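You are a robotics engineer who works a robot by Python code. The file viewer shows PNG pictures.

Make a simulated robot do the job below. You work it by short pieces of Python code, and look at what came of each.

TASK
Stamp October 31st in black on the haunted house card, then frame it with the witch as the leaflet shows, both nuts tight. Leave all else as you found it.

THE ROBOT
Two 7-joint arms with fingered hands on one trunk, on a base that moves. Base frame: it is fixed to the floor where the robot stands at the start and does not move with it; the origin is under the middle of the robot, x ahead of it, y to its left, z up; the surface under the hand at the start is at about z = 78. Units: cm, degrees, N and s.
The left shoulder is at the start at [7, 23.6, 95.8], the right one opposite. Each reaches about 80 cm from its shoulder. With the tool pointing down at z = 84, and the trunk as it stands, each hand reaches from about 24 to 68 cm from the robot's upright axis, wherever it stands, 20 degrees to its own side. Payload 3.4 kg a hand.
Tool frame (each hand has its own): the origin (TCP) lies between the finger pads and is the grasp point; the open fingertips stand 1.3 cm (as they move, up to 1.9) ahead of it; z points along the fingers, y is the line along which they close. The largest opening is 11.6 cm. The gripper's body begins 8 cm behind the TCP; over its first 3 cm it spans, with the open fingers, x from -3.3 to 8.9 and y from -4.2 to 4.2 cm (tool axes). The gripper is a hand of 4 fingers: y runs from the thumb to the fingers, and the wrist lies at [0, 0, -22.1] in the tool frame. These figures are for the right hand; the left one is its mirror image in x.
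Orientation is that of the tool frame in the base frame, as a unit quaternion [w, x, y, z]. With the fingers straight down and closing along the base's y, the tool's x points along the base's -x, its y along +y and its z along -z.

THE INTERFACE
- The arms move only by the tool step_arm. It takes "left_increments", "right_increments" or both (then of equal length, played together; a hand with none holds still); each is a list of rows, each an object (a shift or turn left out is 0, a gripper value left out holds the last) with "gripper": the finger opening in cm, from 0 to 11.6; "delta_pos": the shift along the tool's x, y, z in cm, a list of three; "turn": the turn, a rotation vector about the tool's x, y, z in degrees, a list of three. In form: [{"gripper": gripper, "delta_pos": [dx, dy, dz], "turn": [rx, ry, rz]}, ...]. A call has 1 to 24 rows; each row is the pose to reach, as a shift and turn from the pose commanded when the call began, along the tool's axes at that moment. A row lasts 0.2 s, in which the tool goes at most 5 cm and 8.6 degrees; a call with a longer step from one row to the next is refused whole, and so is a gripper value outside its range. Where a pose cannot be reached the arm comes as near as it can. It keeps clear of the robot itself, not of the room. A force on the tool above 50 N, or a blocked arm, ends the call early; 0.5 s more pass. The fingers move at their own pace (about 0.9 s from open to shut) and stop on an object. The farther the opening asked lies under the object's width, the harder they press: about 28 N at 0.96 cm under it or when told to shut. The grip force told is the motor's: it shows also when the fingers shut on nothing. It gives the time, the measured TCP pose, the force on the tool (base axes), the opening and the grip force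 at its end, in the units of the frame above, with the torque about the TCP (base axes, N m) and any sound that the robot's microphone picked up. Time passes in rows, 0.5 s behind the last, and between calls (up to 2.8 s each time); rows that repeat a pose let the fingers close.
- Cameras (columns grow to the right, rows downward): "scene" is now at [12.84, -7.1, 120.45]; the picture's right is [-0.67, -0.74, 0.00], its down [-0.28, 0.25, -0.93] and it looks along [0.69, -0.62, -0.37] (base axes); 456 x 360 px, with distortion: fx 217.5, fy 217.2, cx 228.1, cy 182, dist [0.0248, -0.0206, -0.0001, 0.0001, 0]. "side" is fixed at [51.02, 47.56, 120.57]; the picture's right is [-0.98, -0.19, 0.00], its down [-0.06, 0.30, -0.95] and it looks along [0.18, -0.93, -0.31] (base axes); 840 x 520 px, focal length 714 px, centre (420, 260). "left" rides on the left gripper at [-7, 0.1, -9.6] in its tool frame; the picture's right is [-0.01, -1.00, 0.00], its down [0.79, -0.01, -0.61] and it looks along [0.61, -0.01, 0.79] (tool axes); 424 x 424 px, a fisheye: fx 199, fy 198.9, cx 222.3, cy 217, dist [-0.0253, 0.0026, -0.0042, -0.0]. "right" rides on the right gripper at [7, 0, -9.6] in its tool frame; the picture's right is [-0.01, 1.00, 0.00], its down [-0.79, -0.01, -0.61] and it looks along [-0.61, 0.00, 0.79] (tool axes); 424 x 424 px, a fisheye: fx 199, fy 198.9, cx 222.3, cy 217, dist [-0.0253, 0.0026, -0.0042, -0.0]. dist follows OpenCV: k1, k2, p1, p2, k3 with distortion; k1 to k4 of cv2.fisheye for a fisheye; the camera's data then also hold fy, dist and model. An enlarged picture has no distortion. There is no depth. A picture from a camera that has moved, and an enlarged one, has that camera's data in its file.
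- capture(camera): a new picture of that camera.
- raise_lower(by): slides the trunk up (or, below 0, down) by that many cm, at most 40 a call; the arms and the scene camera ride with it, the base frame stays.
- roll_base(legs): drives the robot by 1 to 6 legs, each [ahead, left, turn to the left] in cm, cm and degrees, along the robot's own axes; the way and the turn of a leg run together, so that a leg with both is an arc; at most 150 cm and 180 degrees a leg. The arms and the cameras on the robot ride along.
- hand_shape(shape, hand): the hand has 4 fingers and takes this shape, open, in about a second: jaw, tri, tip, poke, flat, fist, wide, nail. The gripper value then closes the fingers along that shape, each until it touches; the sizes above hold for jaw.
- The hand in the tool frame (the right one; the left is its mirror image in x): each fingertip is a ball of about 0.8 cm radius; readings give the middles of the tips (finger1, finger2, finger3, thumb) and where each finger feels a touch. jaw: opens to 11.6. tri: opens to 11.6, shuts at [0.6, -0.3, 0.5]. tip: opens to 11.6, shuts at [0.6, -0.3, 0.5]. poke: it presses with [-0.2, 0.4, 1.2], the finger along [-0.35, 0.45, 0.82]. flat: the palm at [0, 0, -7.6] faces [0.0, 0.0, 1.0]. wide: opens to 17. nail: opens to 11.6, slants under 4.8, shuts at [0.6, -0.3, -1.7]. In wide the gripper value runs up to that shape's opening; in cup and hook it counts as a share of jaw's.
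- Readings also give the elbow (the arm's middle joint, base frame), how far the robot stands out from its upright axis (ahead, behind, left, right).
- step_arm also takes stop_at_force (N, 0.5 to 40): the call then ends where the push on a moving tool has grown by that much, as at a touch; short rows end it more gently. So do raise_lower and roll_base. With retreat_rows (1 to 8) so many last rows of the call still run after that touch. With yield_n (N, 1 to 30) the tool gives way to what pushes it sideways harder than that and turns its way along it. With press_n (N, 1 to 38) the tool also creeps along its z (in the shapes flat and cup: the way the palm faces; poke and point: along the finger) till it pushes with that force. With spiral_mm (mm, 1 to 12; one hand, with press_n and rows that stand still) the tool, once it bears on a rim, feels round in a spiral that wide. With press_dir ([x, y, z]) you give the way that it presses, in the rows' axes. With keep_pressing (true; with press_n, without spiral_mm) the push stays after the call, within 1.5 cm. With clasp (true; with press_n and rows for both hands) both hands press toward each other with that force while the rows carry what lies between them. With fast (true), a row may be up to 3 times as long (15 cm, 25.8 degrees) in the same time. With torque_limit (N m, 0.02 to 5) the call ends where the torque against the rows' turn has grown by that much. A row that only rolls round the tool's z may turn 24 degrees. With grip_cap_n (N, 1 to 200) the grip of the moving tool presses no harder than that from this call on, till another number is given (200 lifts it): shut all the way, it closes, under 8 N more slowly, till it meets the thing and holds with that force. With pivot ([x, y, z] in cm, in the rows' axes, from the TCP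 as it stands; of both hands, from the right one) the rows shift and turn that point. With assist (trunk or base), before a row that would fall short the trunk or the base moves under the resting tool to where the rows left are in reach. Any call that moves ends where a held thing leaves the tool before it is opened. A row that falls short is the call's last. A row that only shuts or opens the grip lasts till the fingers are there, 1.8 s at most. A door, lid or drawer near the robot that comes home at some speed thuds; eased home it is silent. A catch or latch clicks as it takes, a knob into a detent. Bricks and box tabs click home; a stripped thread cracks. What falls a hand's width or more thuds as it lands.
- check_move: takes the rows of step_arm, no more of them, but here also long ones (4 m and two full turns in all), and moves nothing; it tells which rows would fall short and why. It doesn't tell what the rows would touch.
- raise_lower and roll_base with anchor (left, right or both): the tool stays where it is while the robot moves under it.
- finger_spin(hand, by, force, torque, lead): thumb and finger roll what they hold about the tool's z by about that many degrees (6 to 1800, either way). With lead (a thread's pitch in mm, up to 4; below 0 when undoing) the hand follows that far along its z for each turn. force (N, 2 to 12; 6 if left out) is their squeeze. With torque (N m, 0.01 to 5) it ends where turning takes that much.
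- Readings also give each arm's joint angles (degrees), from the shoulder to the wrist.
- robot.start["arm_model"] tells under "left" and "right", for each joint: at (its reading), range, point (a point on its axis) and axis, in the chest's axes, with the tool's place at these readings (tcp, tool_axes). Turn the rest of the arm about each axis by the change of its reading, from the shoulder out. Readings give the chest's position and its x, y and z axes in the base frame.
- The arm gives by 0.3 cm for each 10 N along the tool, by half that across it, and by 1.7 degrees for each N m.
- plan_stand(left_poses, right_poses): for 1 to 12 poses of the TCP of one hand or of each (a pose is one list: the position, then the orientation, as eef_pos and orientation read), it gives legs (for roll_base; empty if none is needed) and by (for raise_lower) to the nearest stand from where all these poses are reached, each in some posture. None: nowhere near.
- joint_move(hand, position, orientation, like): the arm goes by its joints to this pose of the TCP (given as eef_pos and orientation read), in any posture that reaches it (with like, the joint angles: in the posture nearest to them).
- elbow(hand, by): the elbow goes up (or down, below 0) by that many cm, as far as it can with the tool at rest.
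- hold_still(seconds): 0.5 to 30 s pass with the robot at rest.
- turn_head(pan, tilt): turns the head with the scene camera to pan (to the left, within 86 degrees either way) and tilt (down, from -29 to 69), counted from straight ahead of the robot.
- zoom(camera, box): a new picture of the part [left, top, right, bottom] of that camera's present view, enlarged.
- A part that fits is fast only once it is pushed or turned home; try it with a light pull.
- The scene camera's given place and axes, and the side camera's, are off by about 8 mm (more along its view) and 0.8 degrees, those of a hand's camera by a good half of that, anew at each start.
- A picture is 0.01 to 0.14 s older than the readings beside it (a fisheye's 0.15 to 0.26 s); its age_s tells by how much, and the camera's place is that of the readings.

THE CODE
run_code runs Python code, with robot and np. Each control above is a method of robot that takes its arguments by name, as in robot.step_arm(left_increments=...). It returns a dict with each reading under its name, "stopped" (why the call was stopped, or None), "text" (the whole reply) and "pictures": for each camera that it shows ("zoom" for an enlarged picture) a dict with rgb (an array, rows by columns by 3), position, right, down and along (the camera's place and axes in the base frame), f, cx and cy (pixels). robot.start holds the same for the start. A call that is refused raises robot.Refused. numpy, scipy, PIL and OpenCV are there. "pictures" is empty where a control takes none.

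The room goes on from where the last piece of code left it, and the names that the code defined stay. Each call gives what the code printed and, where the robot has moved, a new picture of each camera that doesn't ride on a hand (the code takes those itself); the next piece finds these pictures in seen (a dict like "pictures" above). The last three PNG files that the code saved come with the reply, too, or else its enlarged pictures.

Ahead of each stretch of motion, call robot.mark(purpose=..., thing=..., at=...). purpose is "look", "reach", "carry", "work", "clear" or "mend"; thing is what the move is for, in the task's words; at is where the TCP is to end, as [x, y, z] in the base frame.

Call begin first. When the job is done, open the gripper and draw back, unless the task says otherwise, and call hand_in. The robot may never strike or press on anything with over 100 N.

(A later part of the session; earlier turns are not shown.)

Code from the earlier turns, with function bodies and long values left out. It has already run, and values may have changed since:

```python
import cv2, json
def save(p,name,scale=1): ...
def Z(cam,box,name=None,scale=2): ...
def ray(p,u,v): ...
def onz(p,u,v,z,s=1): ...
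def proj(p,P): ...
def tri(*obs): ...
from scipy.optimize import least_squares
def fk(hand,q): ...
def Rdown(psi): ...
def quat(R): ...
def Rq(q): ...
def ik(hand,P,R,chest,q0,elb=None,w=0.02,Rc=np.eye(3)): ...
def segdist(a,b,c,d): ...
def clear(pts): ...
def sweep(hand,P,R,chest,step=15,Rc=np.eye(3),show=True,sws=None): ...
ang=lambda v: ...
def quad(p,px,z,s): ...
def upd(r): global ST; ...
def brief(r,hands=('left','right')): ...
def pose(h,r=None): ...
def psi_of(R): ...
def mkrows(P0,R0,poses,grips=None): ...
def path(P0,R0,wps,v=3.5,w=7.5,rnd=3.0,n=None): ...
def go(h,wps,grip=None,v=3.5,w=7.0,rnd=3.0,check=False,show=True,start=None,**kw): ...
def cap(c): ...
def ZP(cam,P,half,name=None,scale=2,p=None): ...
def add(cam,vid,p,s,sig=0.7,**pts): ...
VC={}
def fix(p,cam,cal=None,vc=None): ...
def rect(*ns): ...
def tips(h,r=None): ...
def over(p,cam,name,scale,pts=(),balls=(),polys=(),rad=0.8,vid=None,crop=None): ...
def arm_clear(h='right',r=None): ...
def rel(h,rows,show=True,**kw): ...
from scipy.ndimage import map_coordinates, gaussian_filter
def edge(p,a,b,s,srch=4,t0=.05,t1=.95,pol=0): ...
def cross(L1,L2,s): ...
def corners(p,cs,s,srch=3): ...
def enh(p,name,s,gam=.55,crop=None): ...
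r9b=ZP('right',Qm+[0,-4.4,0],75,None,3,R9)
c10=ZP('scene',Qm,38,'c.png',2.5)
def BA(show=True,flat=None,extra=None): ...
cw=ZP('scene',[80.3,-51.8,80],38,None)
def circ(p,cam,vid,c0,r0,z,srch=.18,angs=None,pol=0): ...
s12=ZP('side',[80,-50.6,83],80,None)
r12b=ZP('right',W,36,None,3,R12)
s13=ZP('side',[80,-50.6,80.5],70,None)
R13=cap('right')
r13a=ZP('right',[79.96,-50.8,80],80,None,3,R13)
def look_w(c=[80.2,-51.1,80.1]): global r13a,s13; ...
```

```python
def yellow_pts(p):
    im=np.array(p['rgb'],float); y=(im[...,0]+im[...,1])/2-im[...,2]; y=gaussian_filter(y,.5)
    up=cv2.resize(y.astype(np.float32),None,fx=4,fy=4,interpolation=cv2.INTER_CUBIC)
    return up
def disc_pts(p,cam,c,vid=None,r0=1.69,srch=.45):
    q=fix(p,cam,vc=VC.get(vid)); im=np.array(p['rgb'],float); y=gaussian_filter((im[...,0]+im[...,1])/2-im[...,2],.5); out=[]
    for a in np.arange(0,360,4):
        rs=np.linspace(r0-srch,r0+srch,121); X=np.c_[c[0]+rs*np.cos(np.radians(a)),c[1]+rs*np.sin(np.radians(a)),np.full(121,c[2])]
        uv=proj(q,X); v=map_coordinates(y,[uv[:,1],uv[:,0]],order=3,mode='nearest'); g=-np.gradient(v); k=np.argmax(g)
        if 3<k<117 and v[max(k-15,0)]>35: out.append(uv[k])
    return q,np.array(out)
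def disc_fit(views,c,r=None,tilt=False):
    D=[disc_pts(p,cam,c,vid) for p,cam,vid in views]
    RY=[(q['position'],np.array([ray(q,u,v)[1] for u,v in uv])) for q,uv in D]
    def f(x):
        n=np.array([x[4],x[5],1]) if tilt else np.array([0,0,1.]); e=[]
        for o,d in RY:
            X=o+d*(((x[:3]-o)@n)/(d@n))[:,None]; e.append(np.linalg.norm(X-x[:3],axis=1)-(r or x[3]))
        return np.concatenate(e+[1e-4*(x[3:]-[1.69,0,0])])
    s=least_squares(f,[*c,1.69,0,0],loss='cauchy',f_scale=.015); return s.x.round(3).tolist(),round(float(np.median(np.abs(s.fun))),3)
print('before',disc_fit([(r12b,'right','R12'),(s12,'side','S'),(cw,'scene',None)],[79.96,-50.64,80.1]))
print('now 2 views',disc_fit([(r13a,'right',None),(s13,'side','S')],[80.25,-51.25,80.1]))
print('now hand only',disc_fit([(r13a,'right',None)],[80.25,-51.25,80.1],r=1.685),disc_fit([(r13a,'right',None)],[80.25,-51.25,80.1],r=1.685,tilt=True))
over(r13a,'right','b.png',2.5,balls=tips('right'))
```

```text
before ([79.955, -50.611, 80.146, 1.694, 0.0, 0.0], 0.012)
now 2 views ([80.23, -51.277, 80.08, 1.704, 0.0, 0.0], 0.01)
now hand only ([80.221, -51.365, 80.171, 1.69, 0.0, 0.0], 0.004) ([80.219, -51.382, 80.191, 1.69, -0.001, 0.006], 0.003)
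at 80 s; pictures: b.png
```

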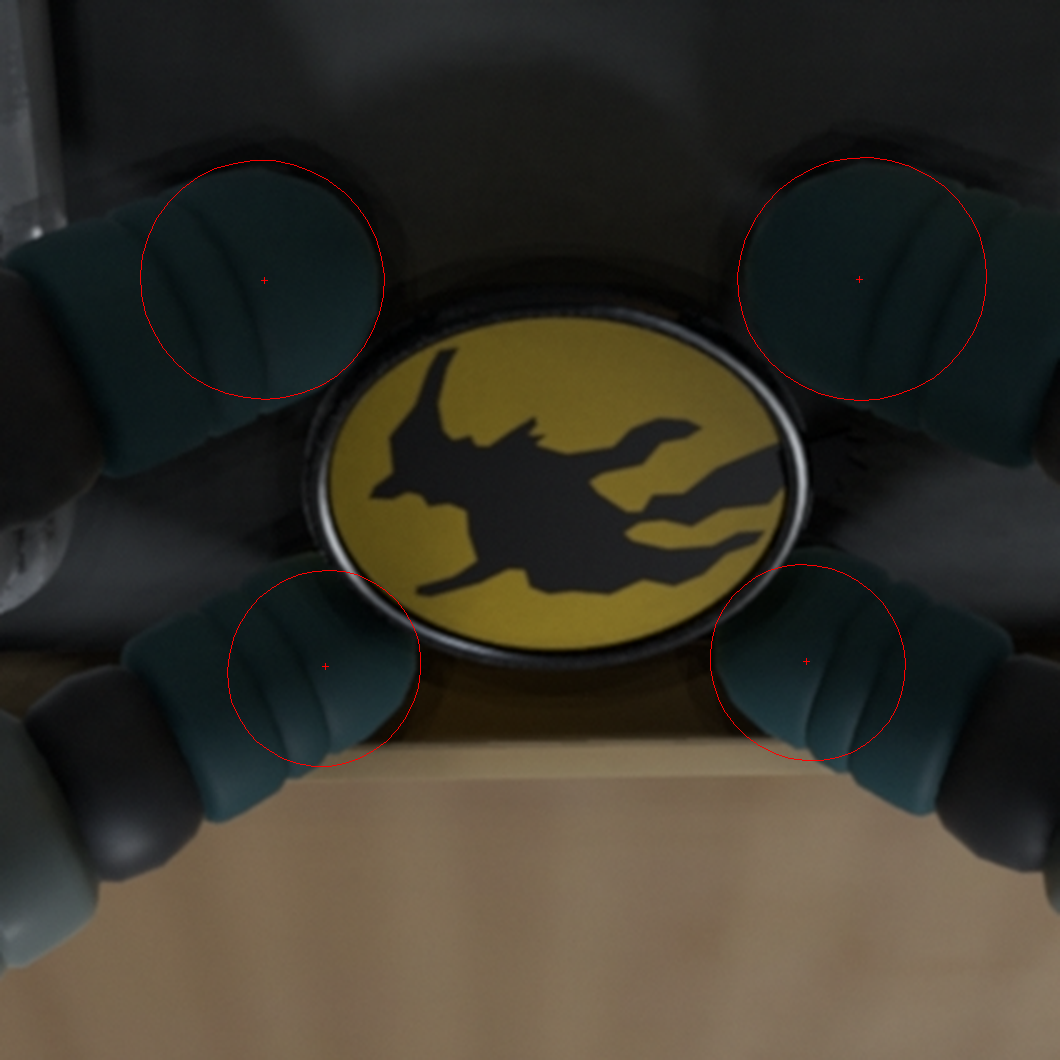

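```python
r=rel('right',[{'gripper':2.0},{'gripper':2.0},{'gripper':2.0}],grip_cap_n=3)
print(tips('right'))
def look_w(c):
    global s13,r13a
    s13=ZP('side',np.array(c)+[0,0,.4],70,'a.png',1.5)
    r13a=ZP('right',c,70,None); enh(r13a,'b.png',2.5,.7)
    print(disc_fit([(r13a,'right',None)],c,r=1.694,tilt=True))
look_w([80.2,-51.3,80.12])
```

```text
t 80.4 stopped: None
right [ 80.18 -51.32  78.29] psi 87.41 z [0.001, 0.001, -1.0] F [0.5, 0.4, -0.1] T [-0.01, 0.01, 0.02] w 2.1 grip 2.7 
   q [64.2, 52.0, -104.2, 81.3, -102.9, 54.0, 37.7] elbow [58.43, -62.81, 118.77]
["right joints allow a turn about the tool's z of: [130.0, -210.0]"]
   tips [[1.92, 1.81, -1.79], [-1.9, 1.89, -1.83], [-1.95, -1.76, -1.86], [1.9, -1.71, -1.84]] {'right_touch': [[1.44, 1.31, -1.89], [-1.44, 1.31, -1.91], [-1.47, -1.37, -1.95], [1.41, -1.28, -1.9]]}
[[ 78.28 -53.16  80.07]
 [ 78.38 -49.34  80.12]
 [ 82.02 -49.45  80.16]
 [ 81.8  -53.3   80.13]]
([80.154, -51.331, 80.197, 1.69, -0.014, 0.003], 0.004)
at 80 s; pictures: scene, side, a.png, b.png
```

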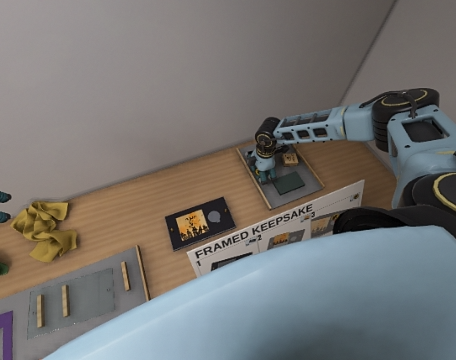

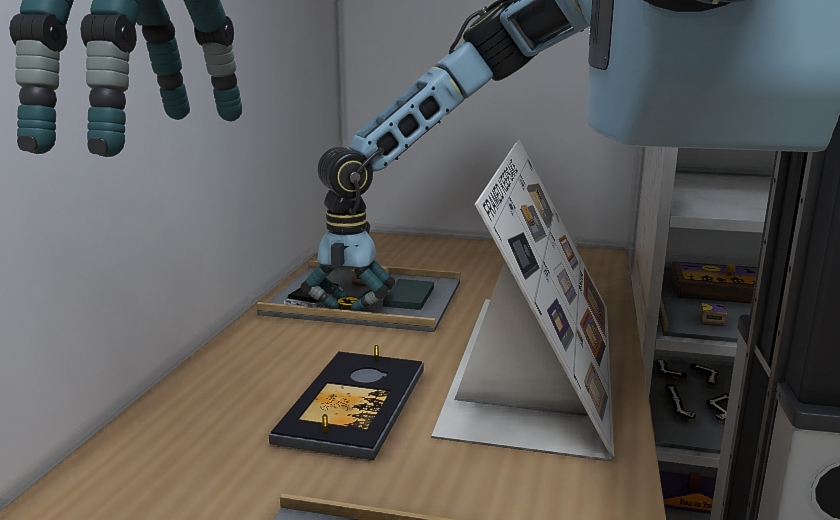

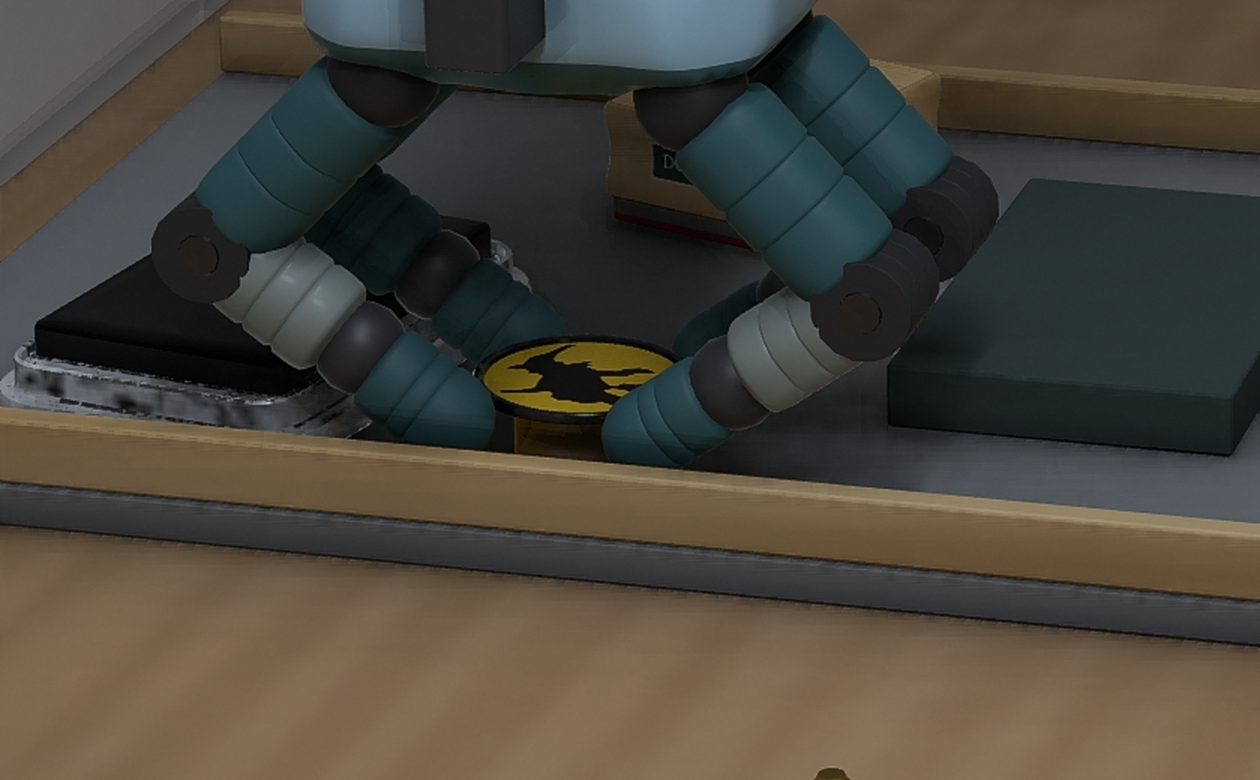

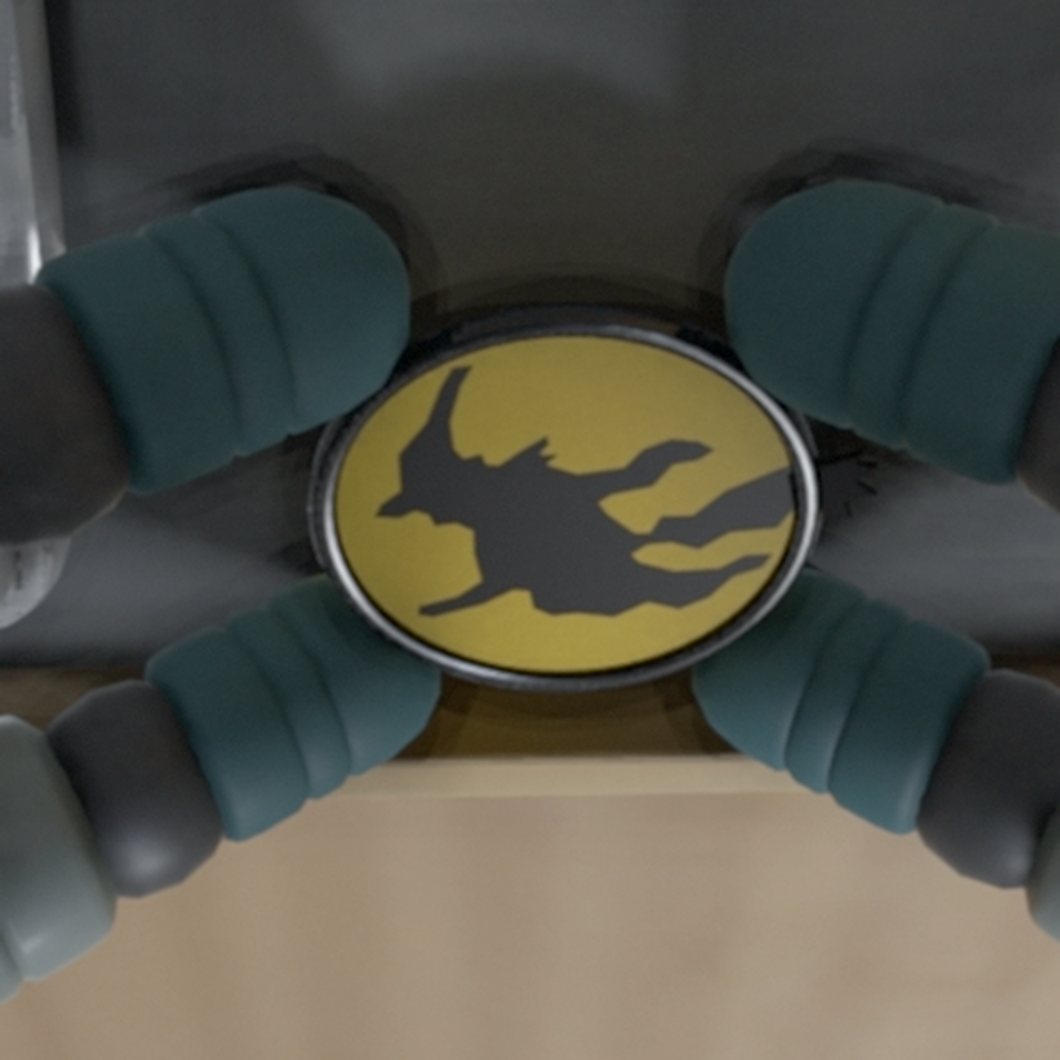

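```python
Oc=np.array([71.59,-29.05,79.62])
robot.mark(purpose='carry',thing='witch disc into the round recess',at=[Oc[0],Oc[1],78.75])
r=rel('right',[{'delta_pos':[0,0,-z]} for z in (0.3,0.9,1.8,2.8,3.6,4.0)])
look_w(pose('right')[0]+[0,0,1.93])
```

```text
t 82.2 stopped: None
right [ 80.42 -51.19  82.35] psi 87.41 z [0.001, 0.001, -1.0] F [-0.8, 0.7, -0.2] T [0.01, 0.02, -0.01] w 2.03 grip 1.4 
   q [68.2, 56.3, -102.7, 88.3, -102.9, 59.1, 39.0] elbow [57.55, -64.21, 121.06]
["right joints allow a turn about the tool's z of: [130.0, -210.0]"]
   tips [[1.92, 1.81, -1.79], [-1.9, 1.89, -1.83], [-1.95, -1.76, -1.86], [1.93, -1.75, -1.67]] {'right_touch': [None, [-1.39, 1.25, -1.84], [-1.35, -1.36, -1.9], [1.39, -1.24, -1.84]]}
([80.288, -51.266, 84.335, 1.69, -0.017, -0.012], 0.003)
at 82 s; pictures: scene, side, a.png, b.png
```

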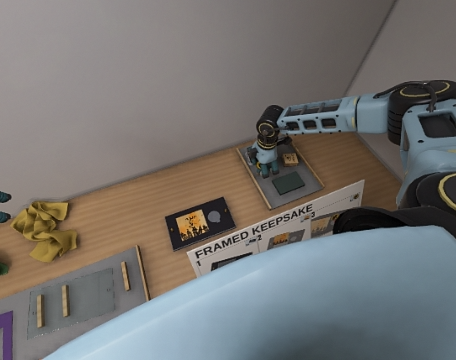

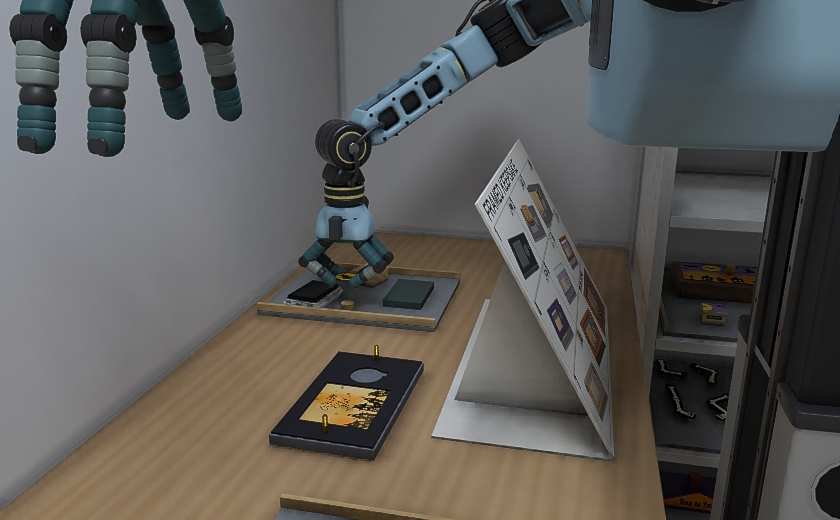

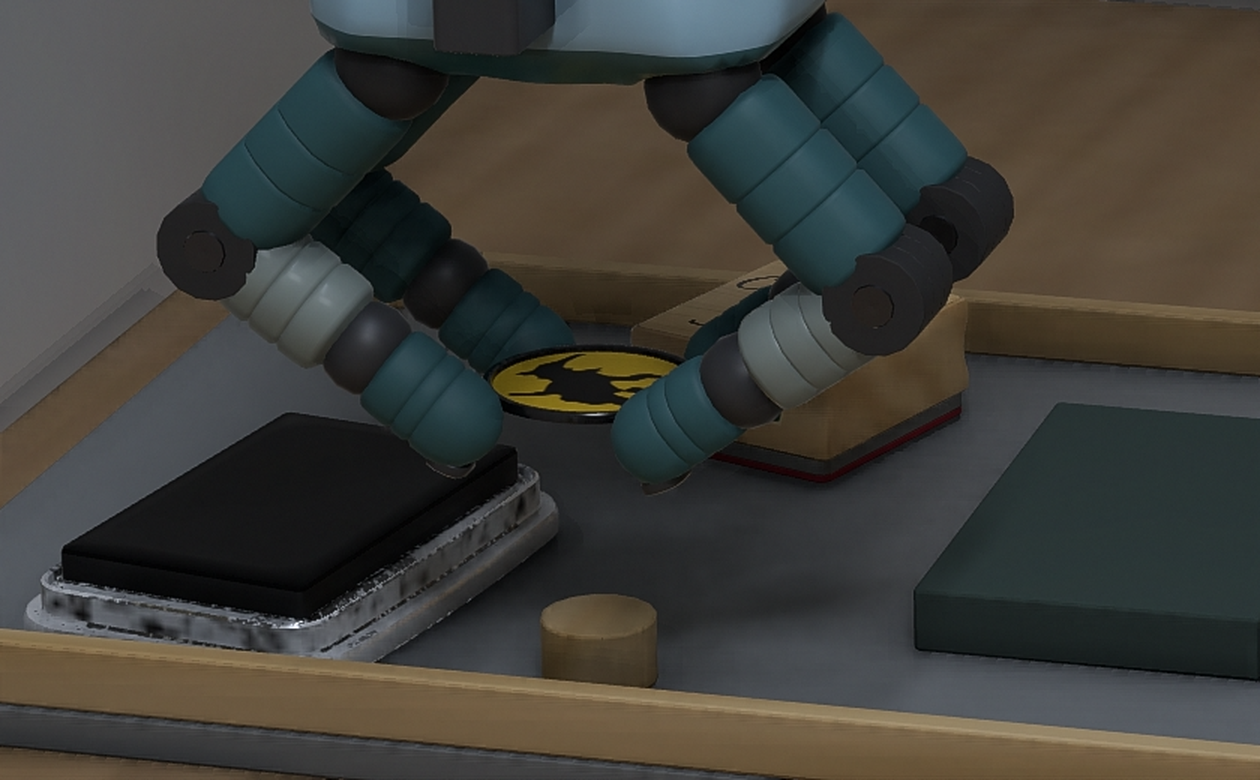

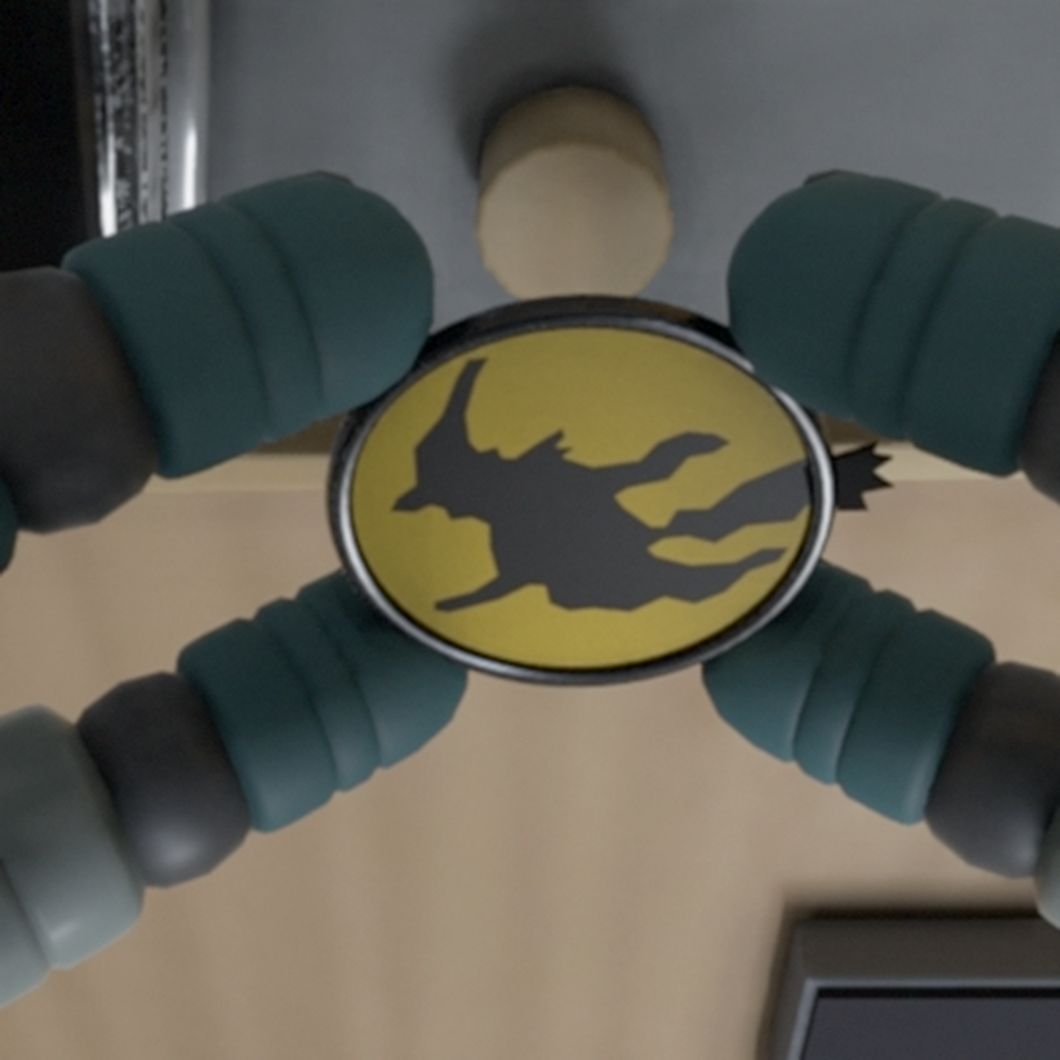

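```python
q=fix(r13a,'right'); P0,R0=pose('right')
dc=np.array([80.288,-51.266,84.335])
tabs=[onz(q,u,v,dc[2]-.03,2.5)-dc for u,v in [(877,443),(867,508),(893,485),(832,455),(836,509)]]
print([(round(float(np.linalg.norm(t[:2])),2),round(float(ang(t)%360),1)) for t in tabs])
tabdir=(ang(tabs[0])%360+ang(tabs[1])%360)/2; psiw=psi_of(R0)+197.2-tabdir; print(tabdir,psiw)
off=np.array([-.07,-.03,0])
r=go('right',[([Oc[0]-off[0],Oc[1]-off[1],82.6],psiw),([Oc[0]-off[0],Oc[1]-off[1],79.4],psiw)],v=2.2,rnd=1.5)
print(r.get('right_touch'),'clear',arm_clear())
R14=cap('right'); r14a=ZP('right',Oc+[0,0,.8],85,None,3,R14); enh(r14a,'a.png',3,.6)
s14=ZP('side',Oc+[0,0,.8],70,'b.png',1.5)
```

```text
[(2.2, 194.5), (2.11, 177.8), (2.28, 183.5), (1.87, 194.1), (1.88, 177.6)]
186.1767530732633 98.4303296808582
t 85.8 stopped: None
right [ 71.47 -28.81  79.49] psi 98.19 z [-0.001, -0.002, -1.0] F [0.2, -0.3, 0.4] T [0.01, 0.02, 0.02] w 2.03 grip 0.8 
   q [62.9, 31.0, -107.4, 99.6, -121.0, 65.3, 70.5] elbow [63.43, -54.68, 115.52]
["right joints allow a turn about the tool's z of: [140.0, -250.0]"]
[None, [-1.3, 1.3, -1.89], None, [1.39, -1.3, -2.03]] clear 11.5
at 86 s; pictures: scene, side, a.png, b.png
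```

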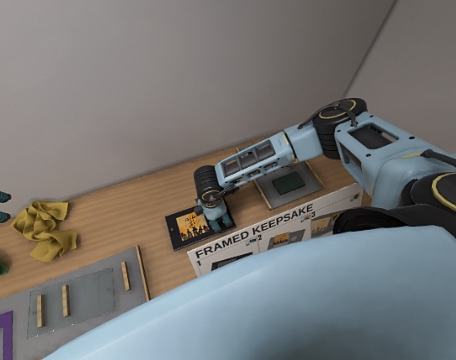

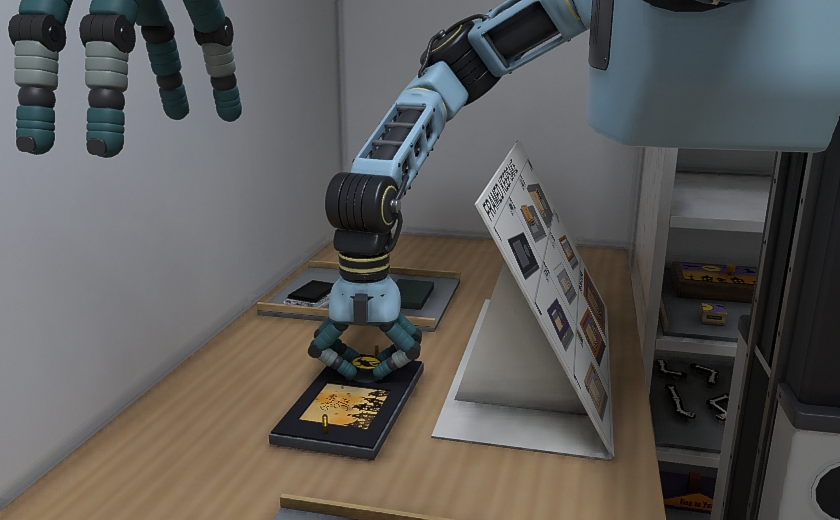

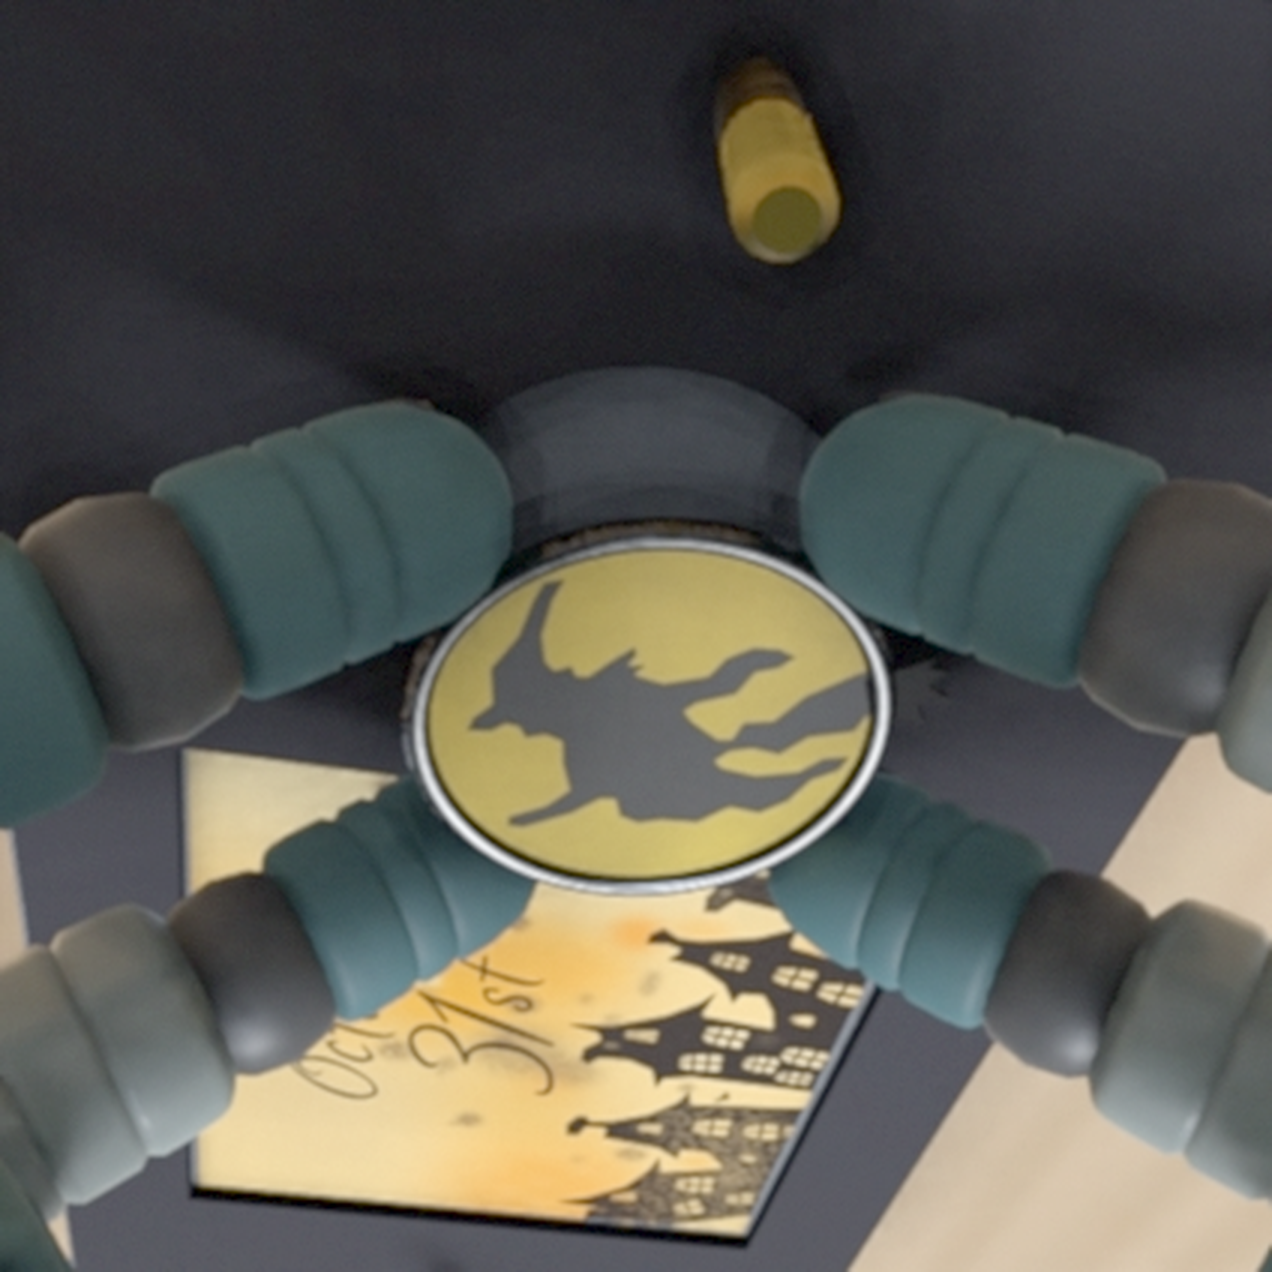

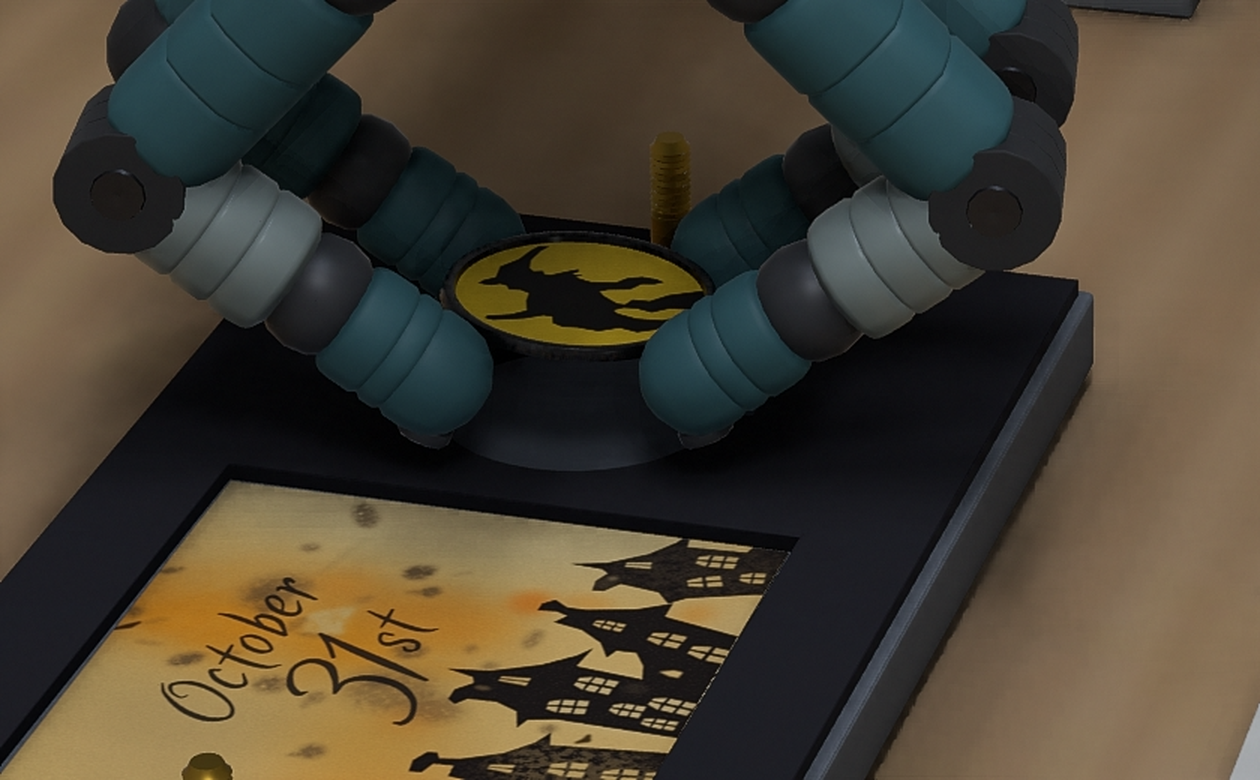

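```python
add('right','R14',r14a,3,.8,Q4=(180,746),Q1=(190,1197),Q2=(749,1246),T2=(786,219))
add('side','S',s14,1.5,1.2,Q4=(226,464),Q3=(800,537),B3=(1078,280),T2=(669,136))
BA(show='T')
print('recess',circ(r9b,'right','R9',[71.55,-28.95],1.95,79.62,.3,pol=-1),circ(c10,'scene','C10',[71.55,-28.95],1.95,79.62,.3,angs=np.arange(100,280,5),pol=-1))
c=pose('right')[0]+[0,0,2]
print(disc_fit([(r14a,'right','R14'),(s14,'side','S')],c,r=1.694,tilt=True),disc_fit([(r14a,'right','R14')],c,r=1.694,tilt=True),disc_fit([(s14,'side','S')],c,r=1.694,tilt=True))
print(VC['R14'])
```

```text
rms 0.58 side [ 0.16 -0.03 -0.57 -0.3   0.33 -0.09] scene [ 0.21  0.54 -1.12  0.24 -0.15 -0.28] right [-0.16 -0.14  0.29 -0.31 -0.16  0.21] left [ 0.19  0.13 -0.33  0.31 -0.23  0.01]
  off S H4 [-3.81 -1.45]
T1 [ 72.56 -15.4   81.78] +- [0.07 0.07 0.08]
T2 [ 71.36 -33.15  81.78] +- [0.05 0.05 0.07]
recess (array([ 71.61, -29.04,   1.97]), 0.005) (array([ 71.62, -29.04,   2.  ]), 0.006)
([71.537, -28.859, 81.384, 1.69, -0.062, -0.052], 0.012) ([71.531, -28.965, 81.511, 1.69, -0.061, -0.015], 0.003) ([71.553, -28.879, 81.374, 1.69, -0.062, -0.052], 0.006)
[ 0.09  0.02 -0.03 -0.05  0.05  0.09]
at 86 s; pictures: none, as the robot has not moved
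```

```python
r=rel('right',[{'delta_pos':[.15,-.05,z]} for z in (.3,.52,.6)],stop_at_force=2.5)
R15=cap('right'); r15a=ZP('right',Oc+[0,0,.8],85,None,3,R15); enh(r15a,'a.png',3,.6)
s15=ZP('side',Oc+[0,0,.8],70,'b.png',1.5)
c=pose('right')[0]+[0,0,2]
print(disc_fit([(r15a,'right',None),(s15,'side','S')],c,r=1.694,tilt=True),disc_fit([(r15a,'right',None)],c,r=1.694,tilt=True),disc_fit([(s15,'side','S')],c,r=1.694,tilt=True))
```

```text
t 87.2 stopped: stopped in row 3 (right hand): the force on the tool changed by as much as was asked; the commanded pose now lies on the row's line, as far along as the tool got
right [ 71.61 -29.06  78.68] psi 98.19 z [-0.003, -0.0, -1.0] F [-0.4, -0.9, 2.2] T [0.0, 0.01, -0.02] w 1.95 grip 0.6 
   q [62.4, 30.8, -107.5, 98.6, -121.2, 64.6, 70.0] elbow [63.32, -54.65, 115.42]
["right joints allow a turn about the tool's z of: [140.0, -250.0]", "stopped in row 3 (right hand): the force on the tool changed by as much as was asked; the commanded pose now lies on the row's line, as far along as the tool got"]
   tips [[1.92, 1.81, -1.79], [-1.9, 1.89, -1.83], [-1.86, -1.83, -1.81], [1.89, -1.69, -1.84]] {'right_touch': [[1.51, 1.39, -1.53], [-1.69, 1.52, -1.2], [-1.69, -1.48, -1.31], [1.41, -1.28, -1.86]]}
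([71.522, -28.976, 80.821, 1.69, -0.08, -0.045], 0.016) ([71.507, -29.112, 80.957, 1.69, -0.096, -0.024], 0.003) ([71.595, -29.066, 80.776, 1.69, -0.087, -0.046], 0.006)
at 87 s; pictures: scene, side, a.png, b.png
```

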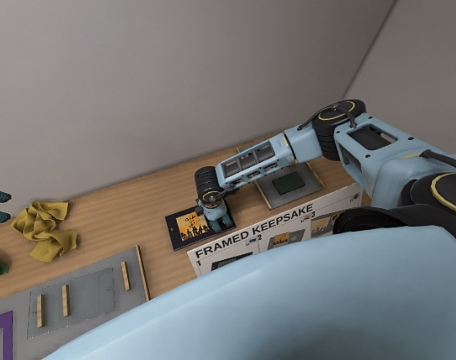

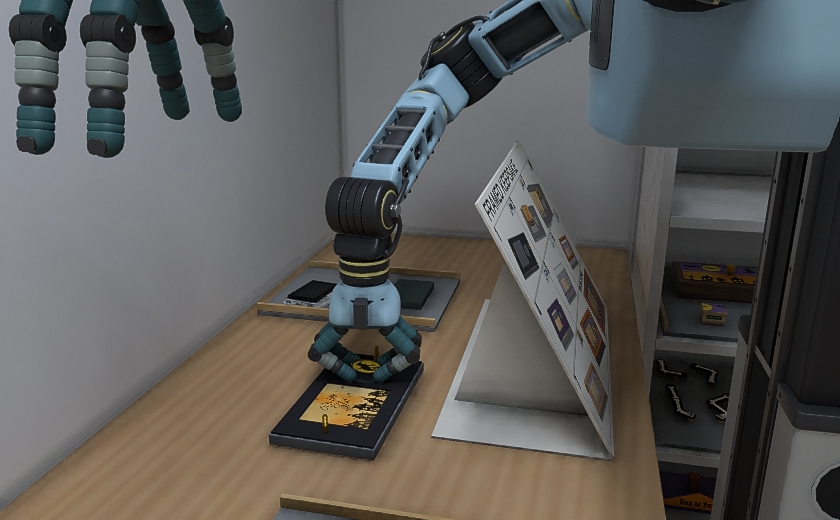

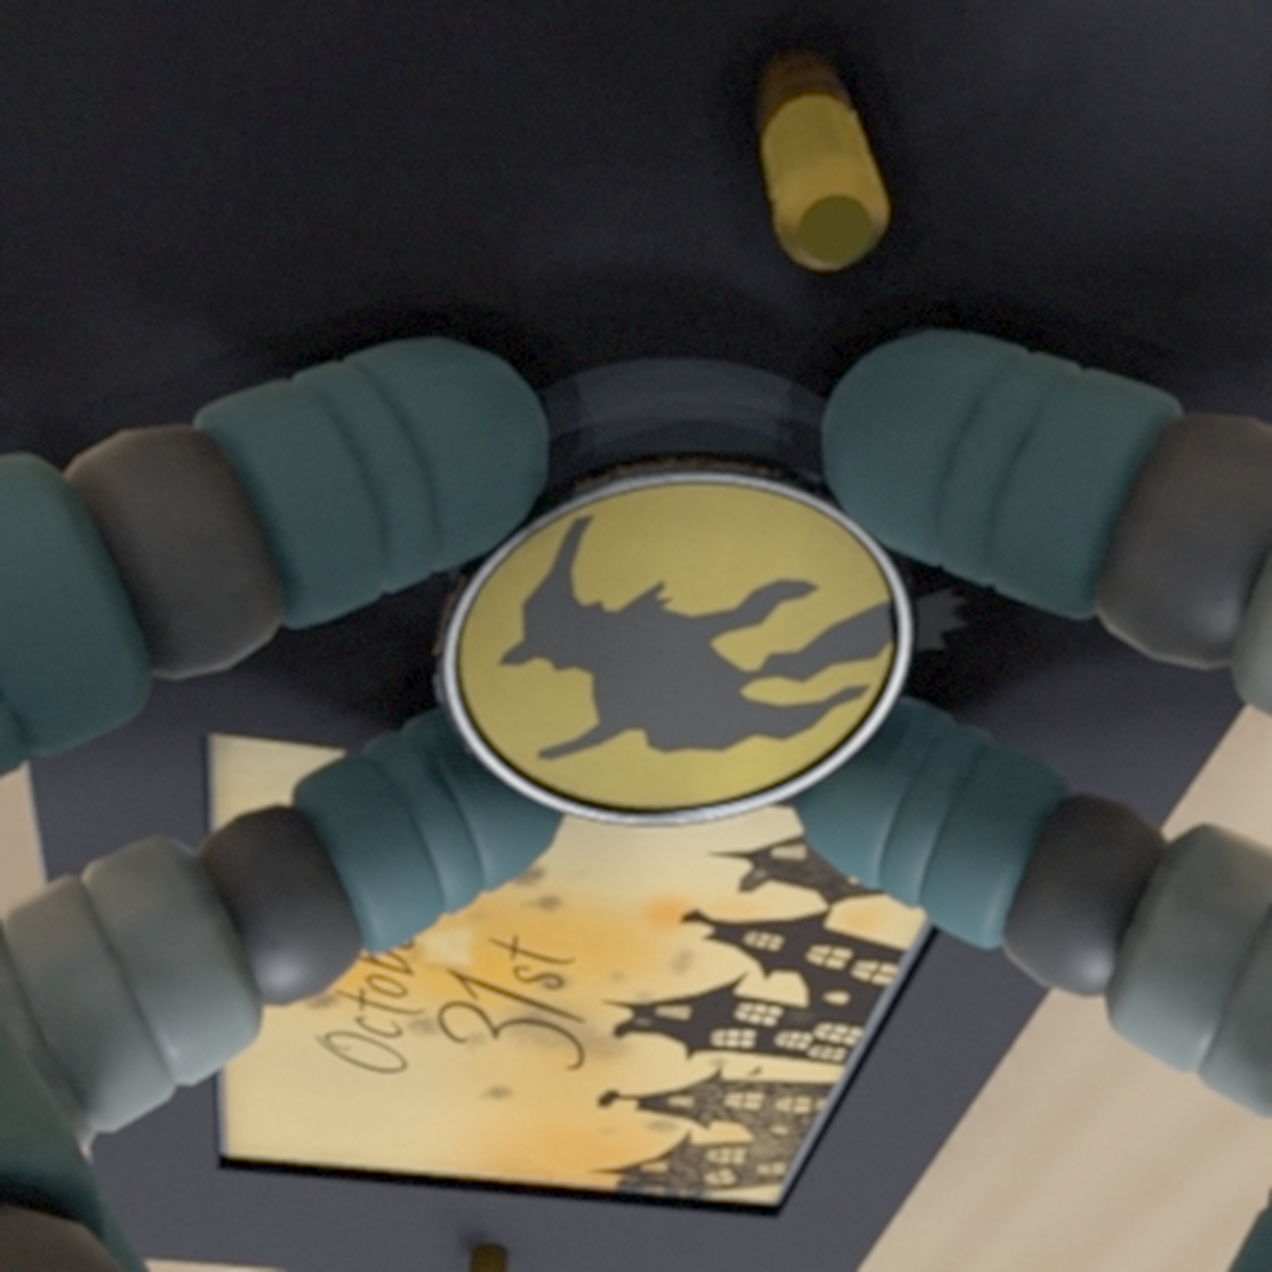

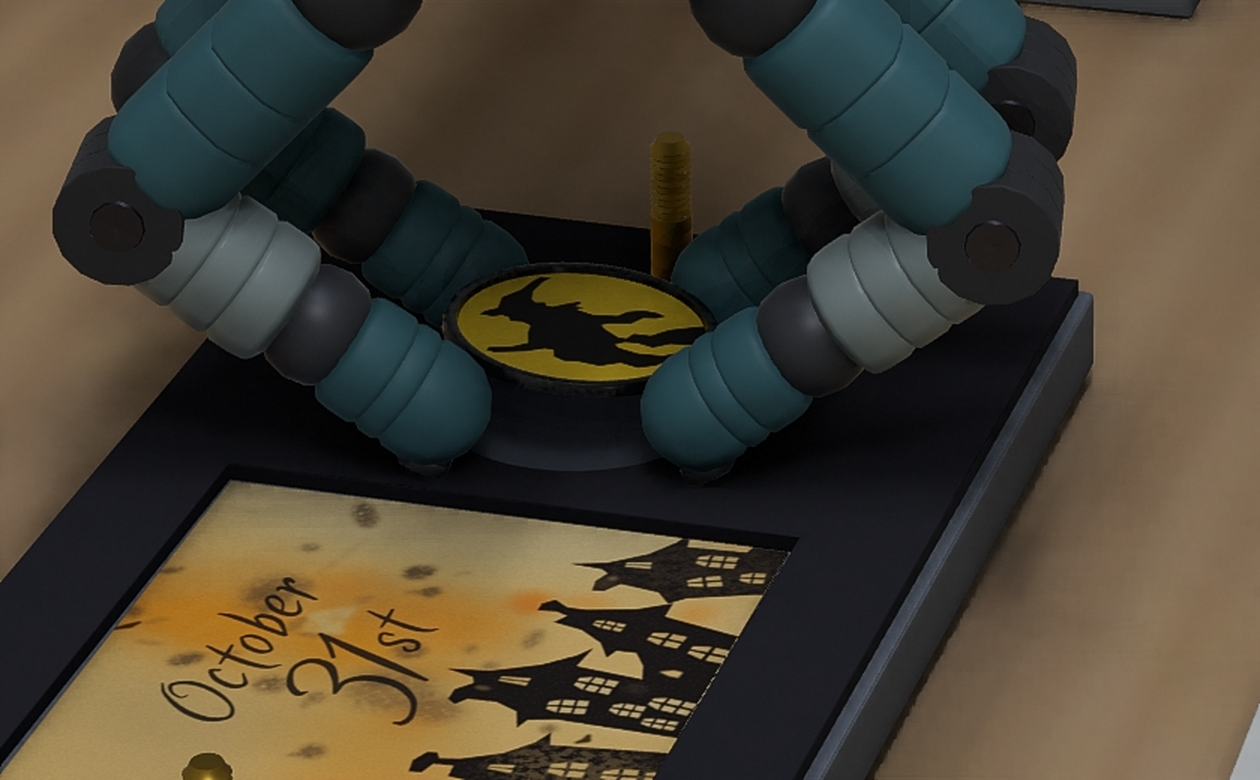

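```python
d=[0.01,-.04,-.06]
r=rel('right',[{'delta_pos':d},{'delta_pos':d},{'delta_pos':d,'gripper':3.2},{'delta_pos':d,'gripper':3.2}])
R15=cap('right'); r15a=ZP('right',Oc+[0,0,.3],75,None,3,R15); enh(r15a,'a.png',3,.6)
s15=ZP('side',Oc+[0,0,.8],70,'b.png',1.5)
```

```text
t 88.6 stopped: None
right [ 71.53 -29.1   79.03] psi 98.19 z [0.0, -0.0, -1.0] F [0.8, 0.3, 0.0] T [-0.01, -0.01, -0.01] w 3.2 grip 0.1 
   q [62.5, 31.1, -107.5, 99.0, -121.3, 64.7, 70.1] elbow [63.63, -54.92, 115.35]
["right joints allow a turn about the tool's z of: [140.0, -250.0]"]
   tips [[1.93, 2.49, -1.76], [-1.87, 2.34, -1.69], [-1.91, -2.38, -1.7], [1.87, -2.39, -1.79]] {}
at 89 s; pictures: scene, side, a.png, b.png
```

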